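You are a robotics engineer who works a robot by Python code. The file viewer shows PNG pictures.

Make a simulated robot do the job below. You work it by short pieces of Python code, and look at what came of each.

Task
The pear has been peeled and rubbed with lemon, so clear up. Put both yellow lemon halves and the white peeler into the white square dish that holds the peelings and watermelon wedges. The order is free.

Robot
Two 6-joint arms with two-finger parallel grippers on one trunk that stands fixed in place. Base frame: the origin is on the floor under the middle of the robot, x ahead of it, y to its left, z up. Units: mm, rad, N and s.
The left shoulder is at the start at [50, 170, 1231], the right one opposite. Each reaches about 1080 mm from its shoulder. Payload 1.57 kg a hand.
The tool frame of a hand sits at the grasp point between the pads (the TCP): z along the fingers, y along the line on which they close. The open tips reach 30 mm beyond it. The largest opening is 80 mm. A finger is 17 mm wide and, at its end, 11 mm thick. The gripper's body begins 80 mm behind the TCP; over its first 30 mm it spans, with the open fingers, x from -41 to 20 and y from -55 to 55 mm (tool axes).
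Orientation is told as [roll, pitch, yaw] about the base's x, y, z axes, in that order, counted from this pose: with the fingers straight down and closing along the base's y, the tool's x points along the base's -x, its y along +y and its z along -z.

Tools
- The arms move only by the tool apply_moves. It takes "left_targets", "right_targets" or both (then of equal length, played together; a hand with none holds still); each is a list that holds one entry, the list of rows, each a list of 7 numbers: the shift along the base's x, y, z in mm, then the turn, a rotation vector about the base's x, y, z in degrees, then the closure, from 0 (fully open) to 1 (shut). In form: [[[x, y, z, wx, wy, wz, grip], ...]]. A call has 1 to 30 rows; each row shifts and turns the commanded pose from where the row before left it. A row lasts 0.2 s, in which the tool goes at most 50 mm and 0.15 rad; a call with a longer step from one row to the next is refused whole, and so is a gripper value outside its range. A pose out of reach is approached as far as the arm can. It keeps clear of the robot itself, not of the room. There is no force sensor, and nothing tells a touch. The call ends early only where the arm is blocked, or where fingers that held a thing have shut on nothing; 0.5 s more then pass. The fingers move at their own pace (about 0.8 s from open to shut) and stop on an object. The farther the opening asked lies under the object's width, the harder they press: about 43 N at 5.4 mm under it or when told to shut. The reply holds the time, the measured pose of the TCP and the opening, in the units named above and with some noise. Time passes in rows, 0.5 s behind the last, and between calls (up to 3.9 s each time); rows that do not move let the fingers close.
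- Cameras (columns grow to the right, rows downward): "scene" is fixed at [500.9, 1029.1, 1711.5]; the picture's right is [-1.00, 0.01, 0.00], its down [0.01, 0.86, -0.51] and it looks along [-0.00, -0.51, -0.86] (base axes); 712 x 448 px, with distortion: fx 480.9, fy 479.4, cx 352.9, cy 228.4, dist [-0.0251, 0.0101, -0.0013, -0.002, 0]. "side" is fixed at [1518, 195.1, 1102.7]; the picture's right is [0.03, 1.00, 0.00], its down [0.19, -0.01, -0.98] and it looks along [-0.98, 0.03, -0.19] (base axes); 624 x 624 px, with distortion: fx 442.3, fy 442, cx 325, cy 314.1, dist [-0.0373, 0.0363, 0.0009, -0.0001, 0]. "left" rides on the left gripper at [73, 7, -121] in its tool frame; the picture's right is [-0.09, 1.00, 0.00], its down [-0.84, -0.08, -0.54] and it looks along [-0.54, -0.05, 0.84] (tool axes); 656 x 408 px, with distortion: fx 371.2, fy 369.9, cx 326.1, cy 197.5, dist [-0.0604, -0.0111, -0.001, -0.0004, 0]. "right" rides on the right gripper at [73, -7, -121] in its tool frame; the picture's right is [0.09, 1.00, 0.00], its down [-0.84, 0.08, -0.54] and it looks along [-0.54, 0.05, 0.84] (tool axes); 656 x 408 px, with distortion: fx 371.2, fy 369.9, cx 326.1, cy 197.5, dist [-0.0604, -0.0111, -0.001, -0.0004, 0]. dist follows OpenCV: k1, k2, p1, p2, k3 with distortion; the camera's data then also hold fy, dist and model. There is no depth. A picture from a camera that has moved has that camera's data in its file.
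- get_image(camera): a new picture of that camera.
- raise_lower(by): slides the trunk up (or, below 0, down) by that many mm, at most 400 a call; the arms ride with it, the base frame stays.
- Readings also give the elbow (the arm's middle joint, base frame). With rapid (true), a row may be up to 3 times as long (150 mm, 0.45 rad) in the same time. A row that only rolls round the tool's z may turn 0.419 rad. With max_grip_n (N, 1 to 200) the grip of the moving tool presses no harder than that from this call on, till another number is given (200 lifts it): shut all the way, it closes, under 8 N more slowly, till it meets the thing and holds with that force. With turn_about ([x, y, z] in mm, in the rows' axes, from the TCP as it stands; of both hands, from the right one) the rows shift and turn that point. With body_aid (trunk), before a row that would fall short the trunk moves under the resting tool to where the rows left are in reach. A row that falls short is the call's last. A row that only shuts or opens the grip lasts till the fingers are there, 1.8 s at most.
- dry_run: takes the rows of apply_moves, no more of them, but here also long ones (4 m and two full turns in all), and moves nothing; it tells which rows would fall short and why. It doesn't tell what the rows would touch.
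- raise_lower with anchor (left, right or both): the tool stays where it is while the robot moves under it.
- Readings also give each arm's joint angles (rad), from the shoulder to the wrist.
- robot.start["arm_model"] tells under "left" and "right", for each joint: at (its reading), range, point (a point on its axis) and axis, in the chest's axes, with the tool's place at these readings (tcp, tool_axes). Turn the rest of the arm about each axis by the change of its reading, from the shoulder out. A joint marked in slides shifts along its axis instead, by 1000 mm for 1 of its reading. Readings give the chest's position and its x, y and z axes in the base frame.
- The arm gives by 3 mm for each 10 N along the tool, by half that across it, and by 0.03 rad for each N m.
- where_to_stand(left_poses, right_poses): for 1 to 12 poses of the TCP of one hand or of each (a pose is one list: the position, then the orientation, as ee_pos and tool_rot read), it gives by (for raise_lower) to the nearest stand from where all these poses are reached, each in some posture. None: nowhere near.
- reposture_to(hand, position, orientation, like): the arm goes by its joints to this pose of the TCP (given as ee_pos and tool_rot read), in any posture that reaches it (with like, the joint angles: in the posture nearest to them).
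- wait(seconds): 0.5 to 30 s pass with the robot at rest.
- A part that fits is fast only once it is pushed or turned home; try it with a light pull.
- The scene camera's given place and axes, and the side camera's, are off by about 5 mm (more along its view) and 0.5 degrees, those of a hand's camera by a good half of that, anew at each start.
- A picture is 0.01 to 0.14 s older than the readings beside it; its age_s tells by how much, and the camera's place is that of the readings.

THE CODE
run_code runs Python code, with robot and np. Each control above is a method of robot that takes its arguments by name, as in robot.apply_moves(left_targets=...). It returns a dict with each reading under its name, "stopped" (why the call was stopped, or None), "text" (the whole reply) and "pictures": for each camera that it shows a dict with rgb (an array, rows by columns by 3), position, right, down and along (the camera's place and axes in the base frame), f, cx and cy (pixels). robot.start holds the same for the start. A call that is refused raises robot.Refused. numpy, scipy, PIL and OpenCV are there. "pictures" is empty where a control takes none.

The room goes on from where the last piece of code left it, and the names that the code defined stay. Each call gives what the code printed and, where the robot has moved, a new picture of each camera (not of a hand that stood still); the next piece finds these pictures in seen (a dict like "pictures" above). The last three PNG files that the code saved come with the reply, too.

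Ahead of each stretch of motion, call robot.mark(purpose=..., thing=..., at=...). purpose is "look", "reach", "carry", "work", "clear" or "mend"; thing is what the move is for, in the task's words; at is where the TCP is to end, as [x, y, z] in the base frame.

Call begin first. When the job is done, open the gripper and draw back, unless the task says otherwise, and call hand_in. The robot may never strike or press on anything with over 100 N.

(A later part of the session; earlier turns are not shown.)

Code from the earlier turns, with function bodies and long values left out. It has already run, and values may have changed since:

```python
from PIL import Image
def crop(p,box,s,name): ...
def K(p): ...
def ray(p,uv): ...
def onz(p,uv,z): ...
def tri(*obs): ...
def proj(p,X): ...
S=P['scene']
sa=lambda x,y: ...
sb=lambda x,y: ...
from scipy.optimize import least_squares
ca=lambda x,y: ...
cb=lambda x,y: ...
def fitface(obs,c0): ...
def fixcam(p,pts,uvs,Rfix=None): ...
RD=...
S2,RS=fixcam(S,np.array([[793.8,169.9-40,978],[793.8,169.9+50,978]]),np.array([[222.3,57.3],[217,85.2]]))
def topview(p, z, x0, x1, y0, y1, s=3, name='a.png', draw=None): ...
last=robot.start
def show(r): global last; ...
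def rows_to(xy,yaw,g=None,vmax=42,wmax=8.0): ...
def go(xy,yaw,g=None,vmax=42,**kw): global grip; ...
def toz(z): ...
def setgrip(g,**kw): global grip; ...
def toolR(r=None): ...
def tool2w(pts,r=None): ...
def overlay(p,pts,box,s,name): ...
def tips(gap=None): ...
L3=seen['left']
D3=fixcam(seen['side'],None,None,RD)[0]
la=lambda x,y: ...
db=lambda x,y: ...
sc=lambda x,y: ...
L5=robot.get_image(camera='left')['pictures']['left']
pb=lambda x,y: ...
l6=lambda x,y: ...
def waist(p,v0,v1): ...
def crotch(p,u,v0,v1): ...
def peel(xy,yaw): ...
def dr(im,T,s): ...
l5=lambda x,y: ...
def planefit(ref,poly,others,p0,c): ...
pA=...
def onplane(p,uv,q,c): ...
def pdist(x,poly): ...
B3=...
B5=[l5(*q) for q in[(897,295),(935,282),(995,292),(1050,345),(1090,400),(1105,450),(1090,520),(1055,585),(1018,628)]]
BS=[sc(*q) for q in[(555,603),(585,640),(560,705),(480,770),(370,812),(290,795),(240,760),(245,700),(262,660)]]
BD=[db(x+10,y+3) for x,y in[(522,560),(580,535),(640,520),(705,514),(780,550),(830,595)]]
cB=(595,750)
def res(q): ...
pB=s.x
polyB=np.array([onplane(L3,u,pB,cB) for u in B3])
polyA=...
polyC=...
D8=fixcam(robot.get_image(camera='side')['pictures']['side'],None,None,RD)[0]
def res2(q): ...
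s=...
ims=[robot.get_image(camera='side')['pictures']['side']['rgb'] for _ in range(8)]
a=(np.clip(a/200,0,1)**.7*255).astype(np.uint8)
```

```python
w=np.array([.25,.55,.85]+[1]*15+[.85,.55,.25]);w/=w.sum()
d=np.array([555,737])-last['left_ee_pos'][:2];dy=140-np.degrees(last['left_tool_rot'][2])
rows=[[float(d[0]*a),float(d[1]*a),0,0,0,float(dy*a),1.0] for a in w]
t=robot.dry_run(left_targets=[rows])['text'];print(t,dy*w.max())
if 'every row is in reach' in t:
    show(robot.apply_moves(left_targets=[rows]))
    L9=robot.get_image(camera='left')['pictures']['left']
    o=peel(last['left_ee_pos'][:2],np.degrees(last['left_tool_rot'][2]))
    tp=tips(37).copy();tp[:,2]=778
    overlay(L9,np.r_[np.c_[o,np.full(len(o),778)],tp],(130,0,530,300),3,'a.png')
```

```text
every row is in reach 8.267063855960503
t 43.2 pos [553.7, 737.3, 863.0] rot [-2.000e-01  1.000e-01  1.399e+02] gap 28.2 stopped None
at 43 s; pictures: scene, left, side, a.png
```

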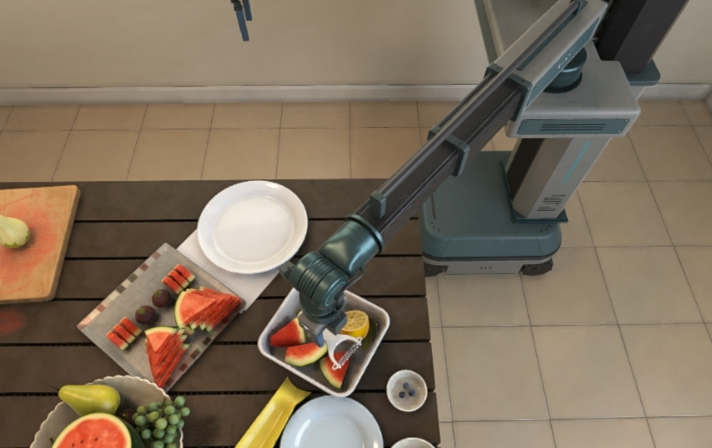

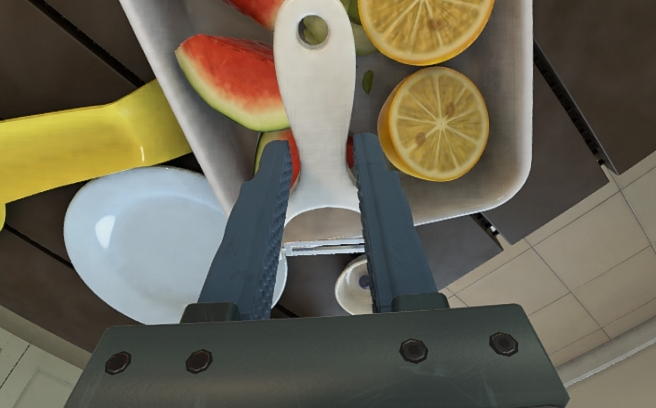

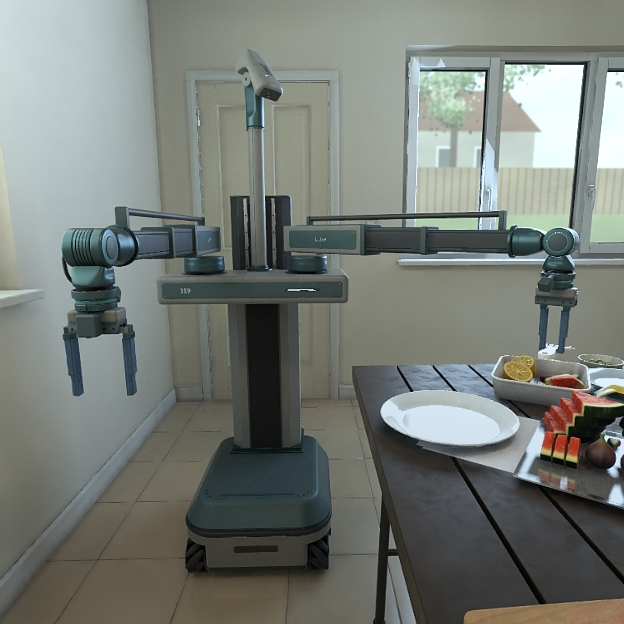

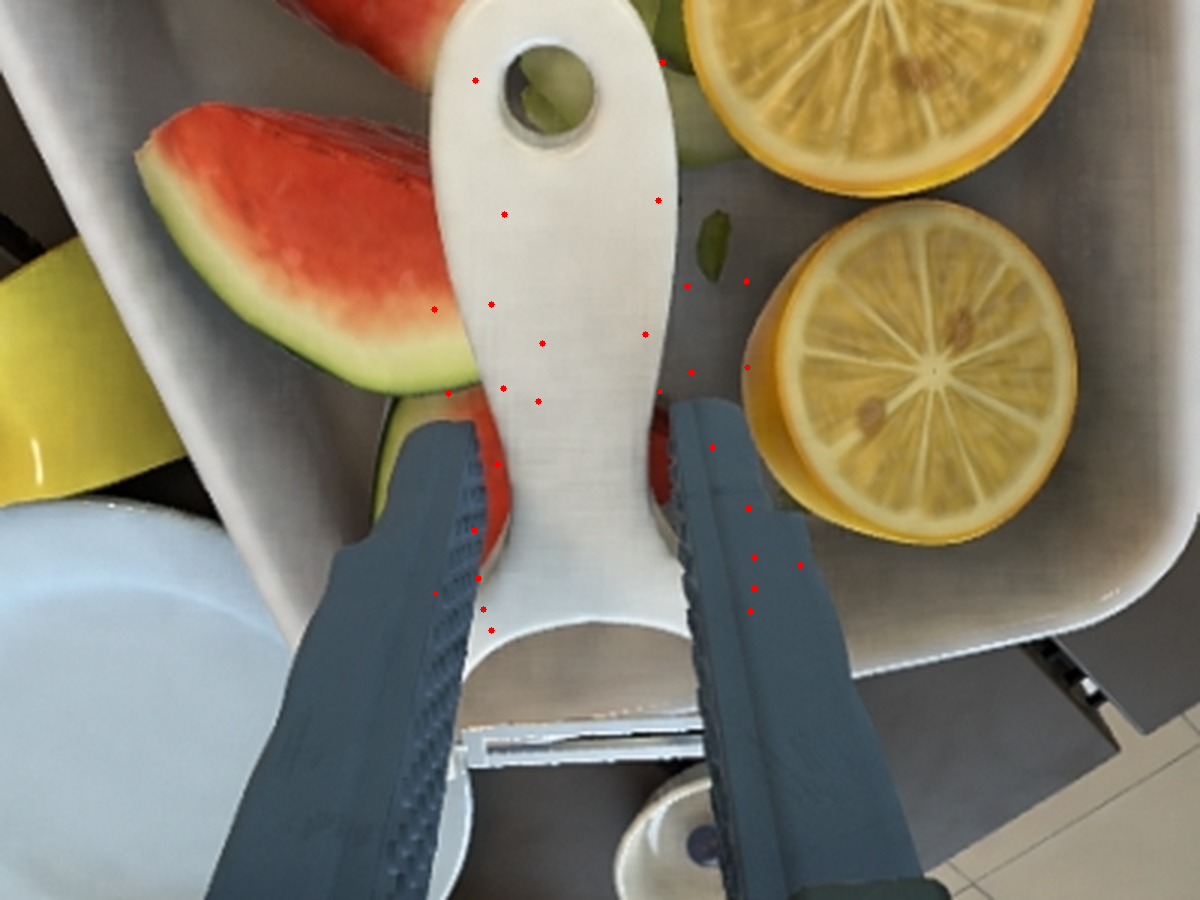

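```python
l9=lambda x,y:(130+x/3-.5,y/3-.5)
print('bit',tri((L9,l9(714,245)),(L3,la(584,235)),(S2,sc(642,570))))
print('B corner',tri((L9,l9(205,103)),(L3,la(1138,222)),(S2,sc(262,660))))
print('B rind end',tri((L9,l9(137,152)),(L3,la(1175,100)),(S2,sc(240,760))))
# rind edge as a space curve: rays of this view against the outline in two other views
for q in[(200,270),(260,332),(320,365),(385,391),(440,391),(475,383)]:
    zs=np.arange(755,795,.5);X=np.array([onz(L9,l9(*q),z) for z in zs]);o=[]
    for p,poly in((L3,B3),(L5,B5)):
        e=[pdist(u,np.array(poly)) for u in proj(p,X)];o.append((X[np.argmin(e)].round().tolist(),round(min(e),1)))
    print(q,o)
print(tips(34).round())
```

```text
bit (array([540.1, 709.8, 747.1]), [np.float64(3.5), np.float64(2.6), np.float64(1.2)])
B corner (array([629.2, 746.5, 793.9]), [np.float64(2.3), np.float64(2.4), np.float64(0.9)])
B rind end (array([635.2, 767.1, 778.6]), [np.float64(2.2), np.float64(2.3), np.float64(1.2)])
(200, 270) [([615.0, 772.0, 794.0], np.float64(4.3)), ([617.0, 790.0, 755.0], np.float64(2.2))]
(260, 332) [([601.0, 775.0, 792.0], np.float64(0.1)), ([600.0, 792.0, 755.0], np.float64(7.5))]
(320, 365) [([589.0, 775.0, 786.0], np.float64(0.1)), ([587.0, 782.0, 770.0], np.float64(7.9))]
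(385, 391) [([577.0, 770.0, 786.0], np.float64(0.1)), ([578.0, 767.0, 794.0], np.float64(6.2))]
(440, 391) [([569.0, 764.0, 784.0], np.float64(0.2)), ([571.0, 760.0, 794.0], np.float64(2.8))]
(475, 383) [([564.0, 759.0, 780.0], np.float64(0.1)), ([567.0, 755.0, 792.0], np.float64(0.1))]
[[558. 756. 833.]
 [565. 764. 833.]
 [536. 730. 833.]
 [529. 721. 833.]
 [571. 745. 833.]
 [578. 753. 833.]
 [549. 719. 833.]
 [542. 710. 833.]]
at 43 s; pictures: none, as the robot has not moved
```

```python
robot.mark(purpose='carry',thing='white peeler',at=[554,737,813])
r=toz(813)
robot.mark(purpose='clear',thing='white peeler',at=[554,737,960])
r=setgrip(0.56)
```

```text
t 44.3 pos [553.7, 737.6, 814.1] rot [  0.    0.  139.8] gap 28.2 stopped None
t 45.3 pos [552.5, 738.4, 814.4] rot [ 1.000e-01 -1.000e-01  1.398e+02] gap 35.3 stopped None
at 45 s; pictures: scene, right, left, side
```

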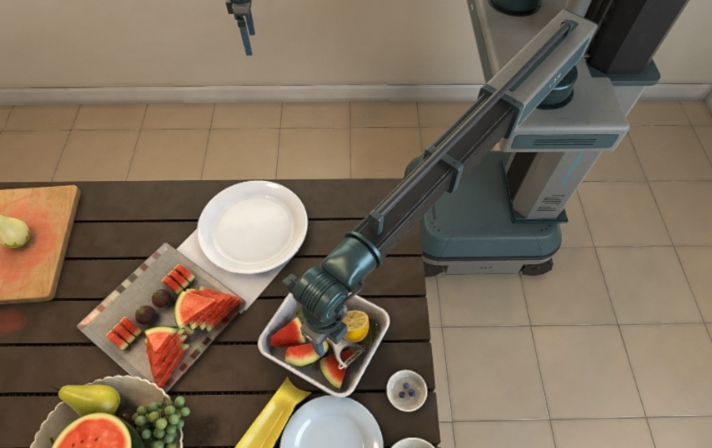

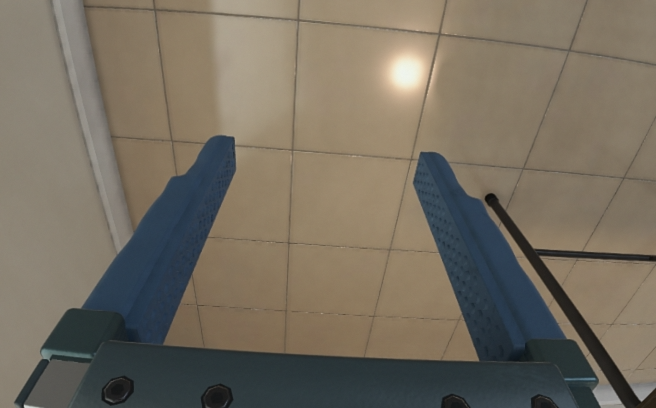

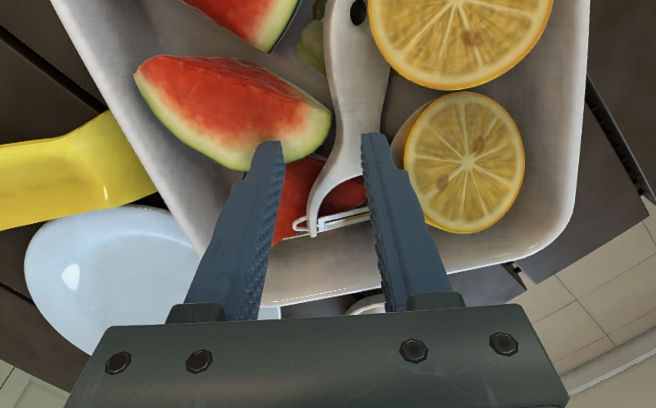

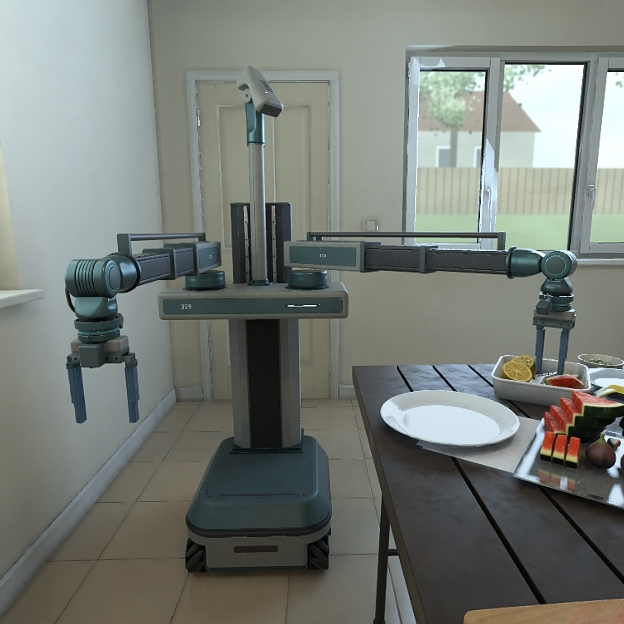

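```python
robot.mark(purpose='clear',thing='white peeler',at=[470,640,950])
r=toz(950)
r=go([470,640],None,g=0)
Sf=robot.get_image(camera='scene')['pictures']['scene'];Df=robot.get_image(camera='side')['pictures']['side']
crop(Sf,(255,265,400,400),7,'a.png');crop(Df,(480,335,600,415),8,'b.png')
dd=np.abs(Sf['rgb'].astype(int)-S['rgb'].astype(int)).clip(0,85).astype(np.uint8)*3
Image.fromarray(dd).save('c.png')
```

```text
t 47.4 pos [553.4, 736.8, 949.5] rot [1.000e-01 0.000e+00 1.398e+02] gap 35.3 stopped None
t 48.9 pos [470.6, 641.1, 951.5] rot [1.000e-01 0.000e+00 1.399e+02] gap 79.9 stopped None
at 49 s; pictures: scene, right, left, side, a.png, b.png, c.png
```

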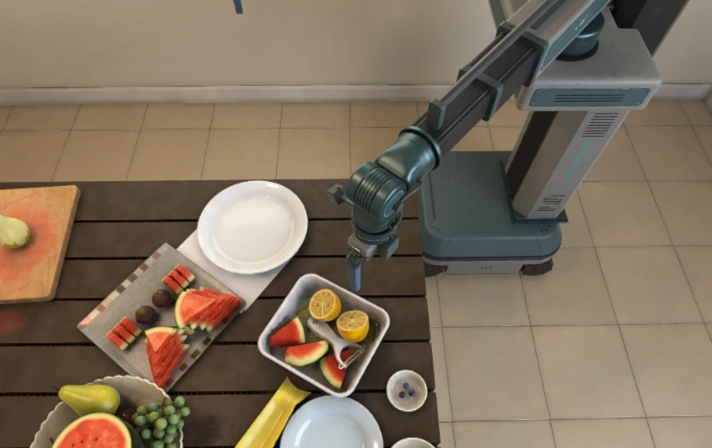

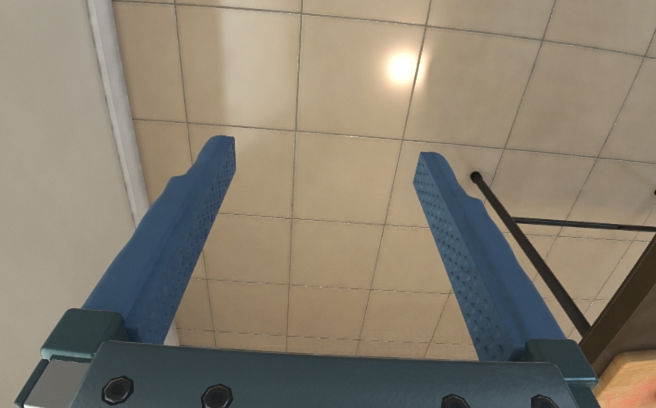

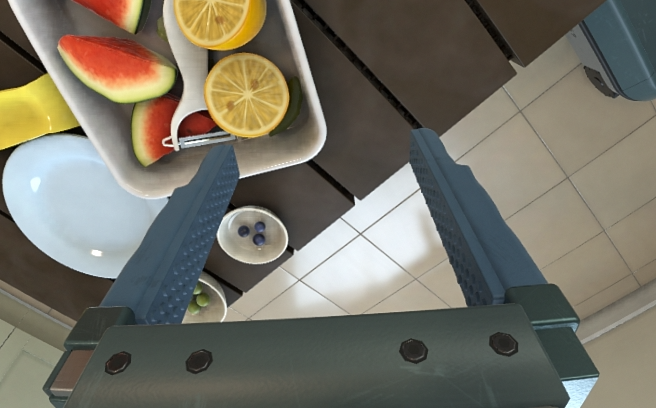

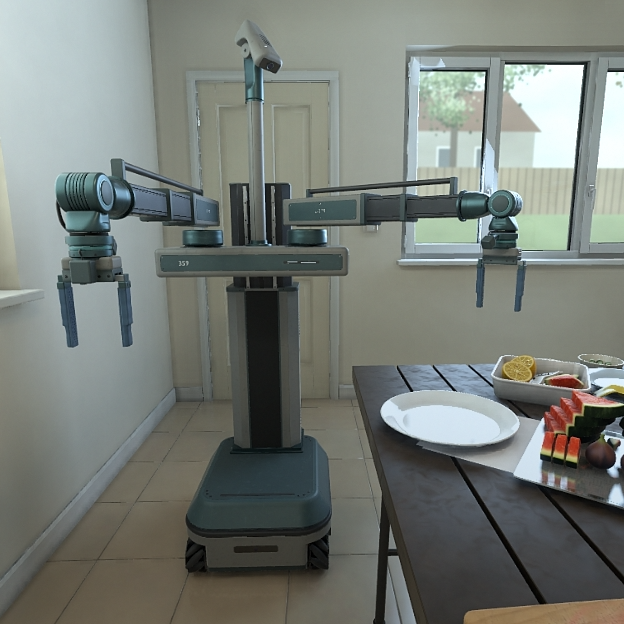

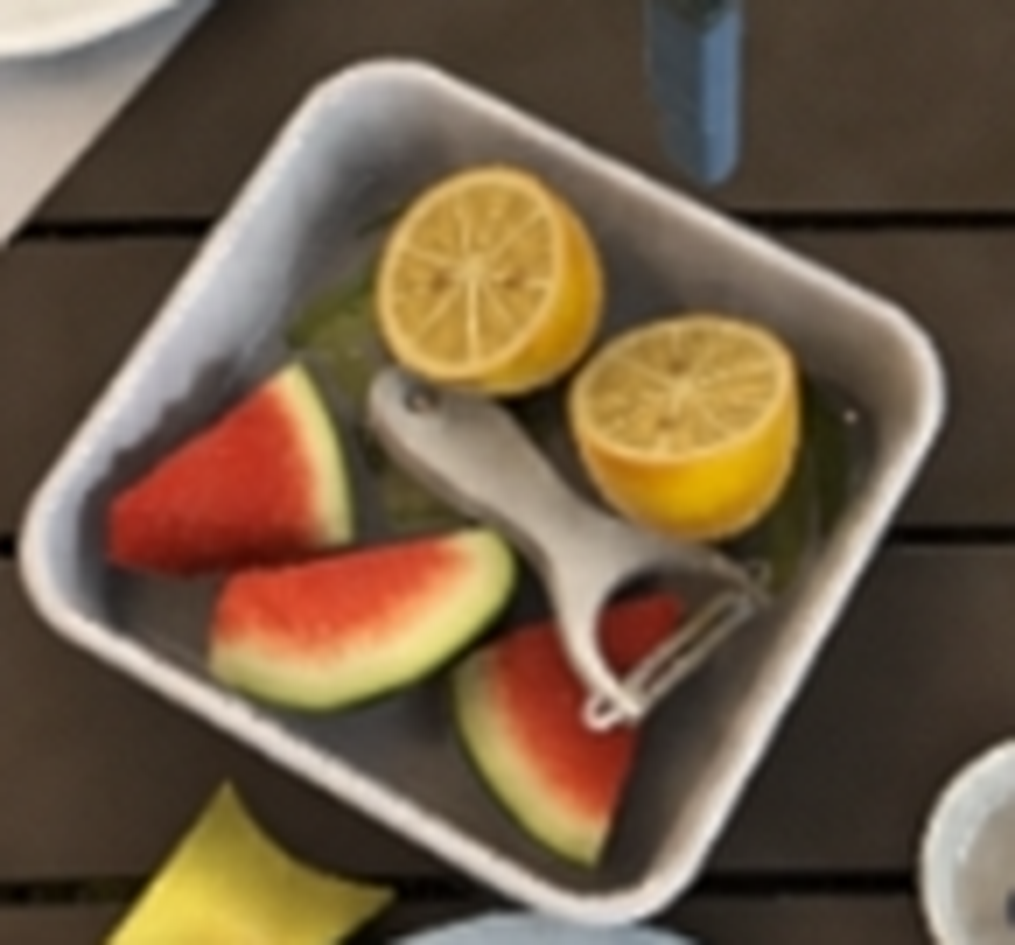

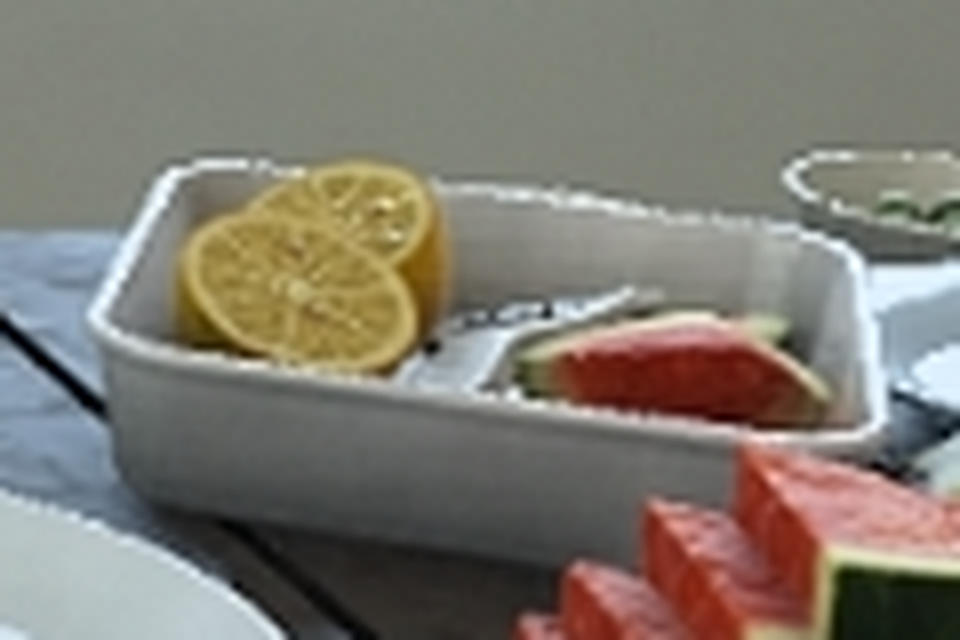

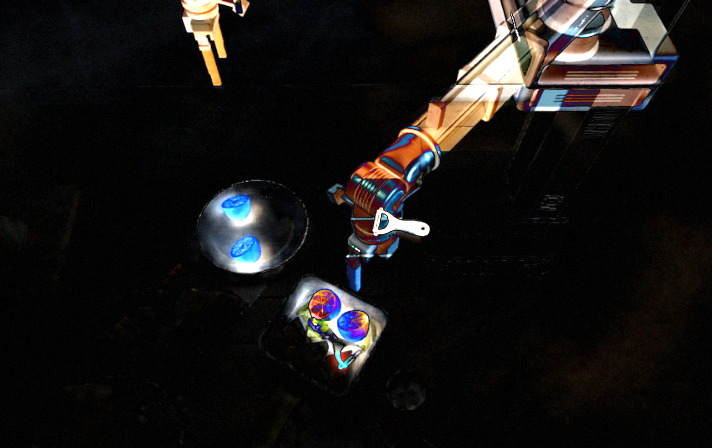

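Request:
hand_in()

```text
Handed in.
```

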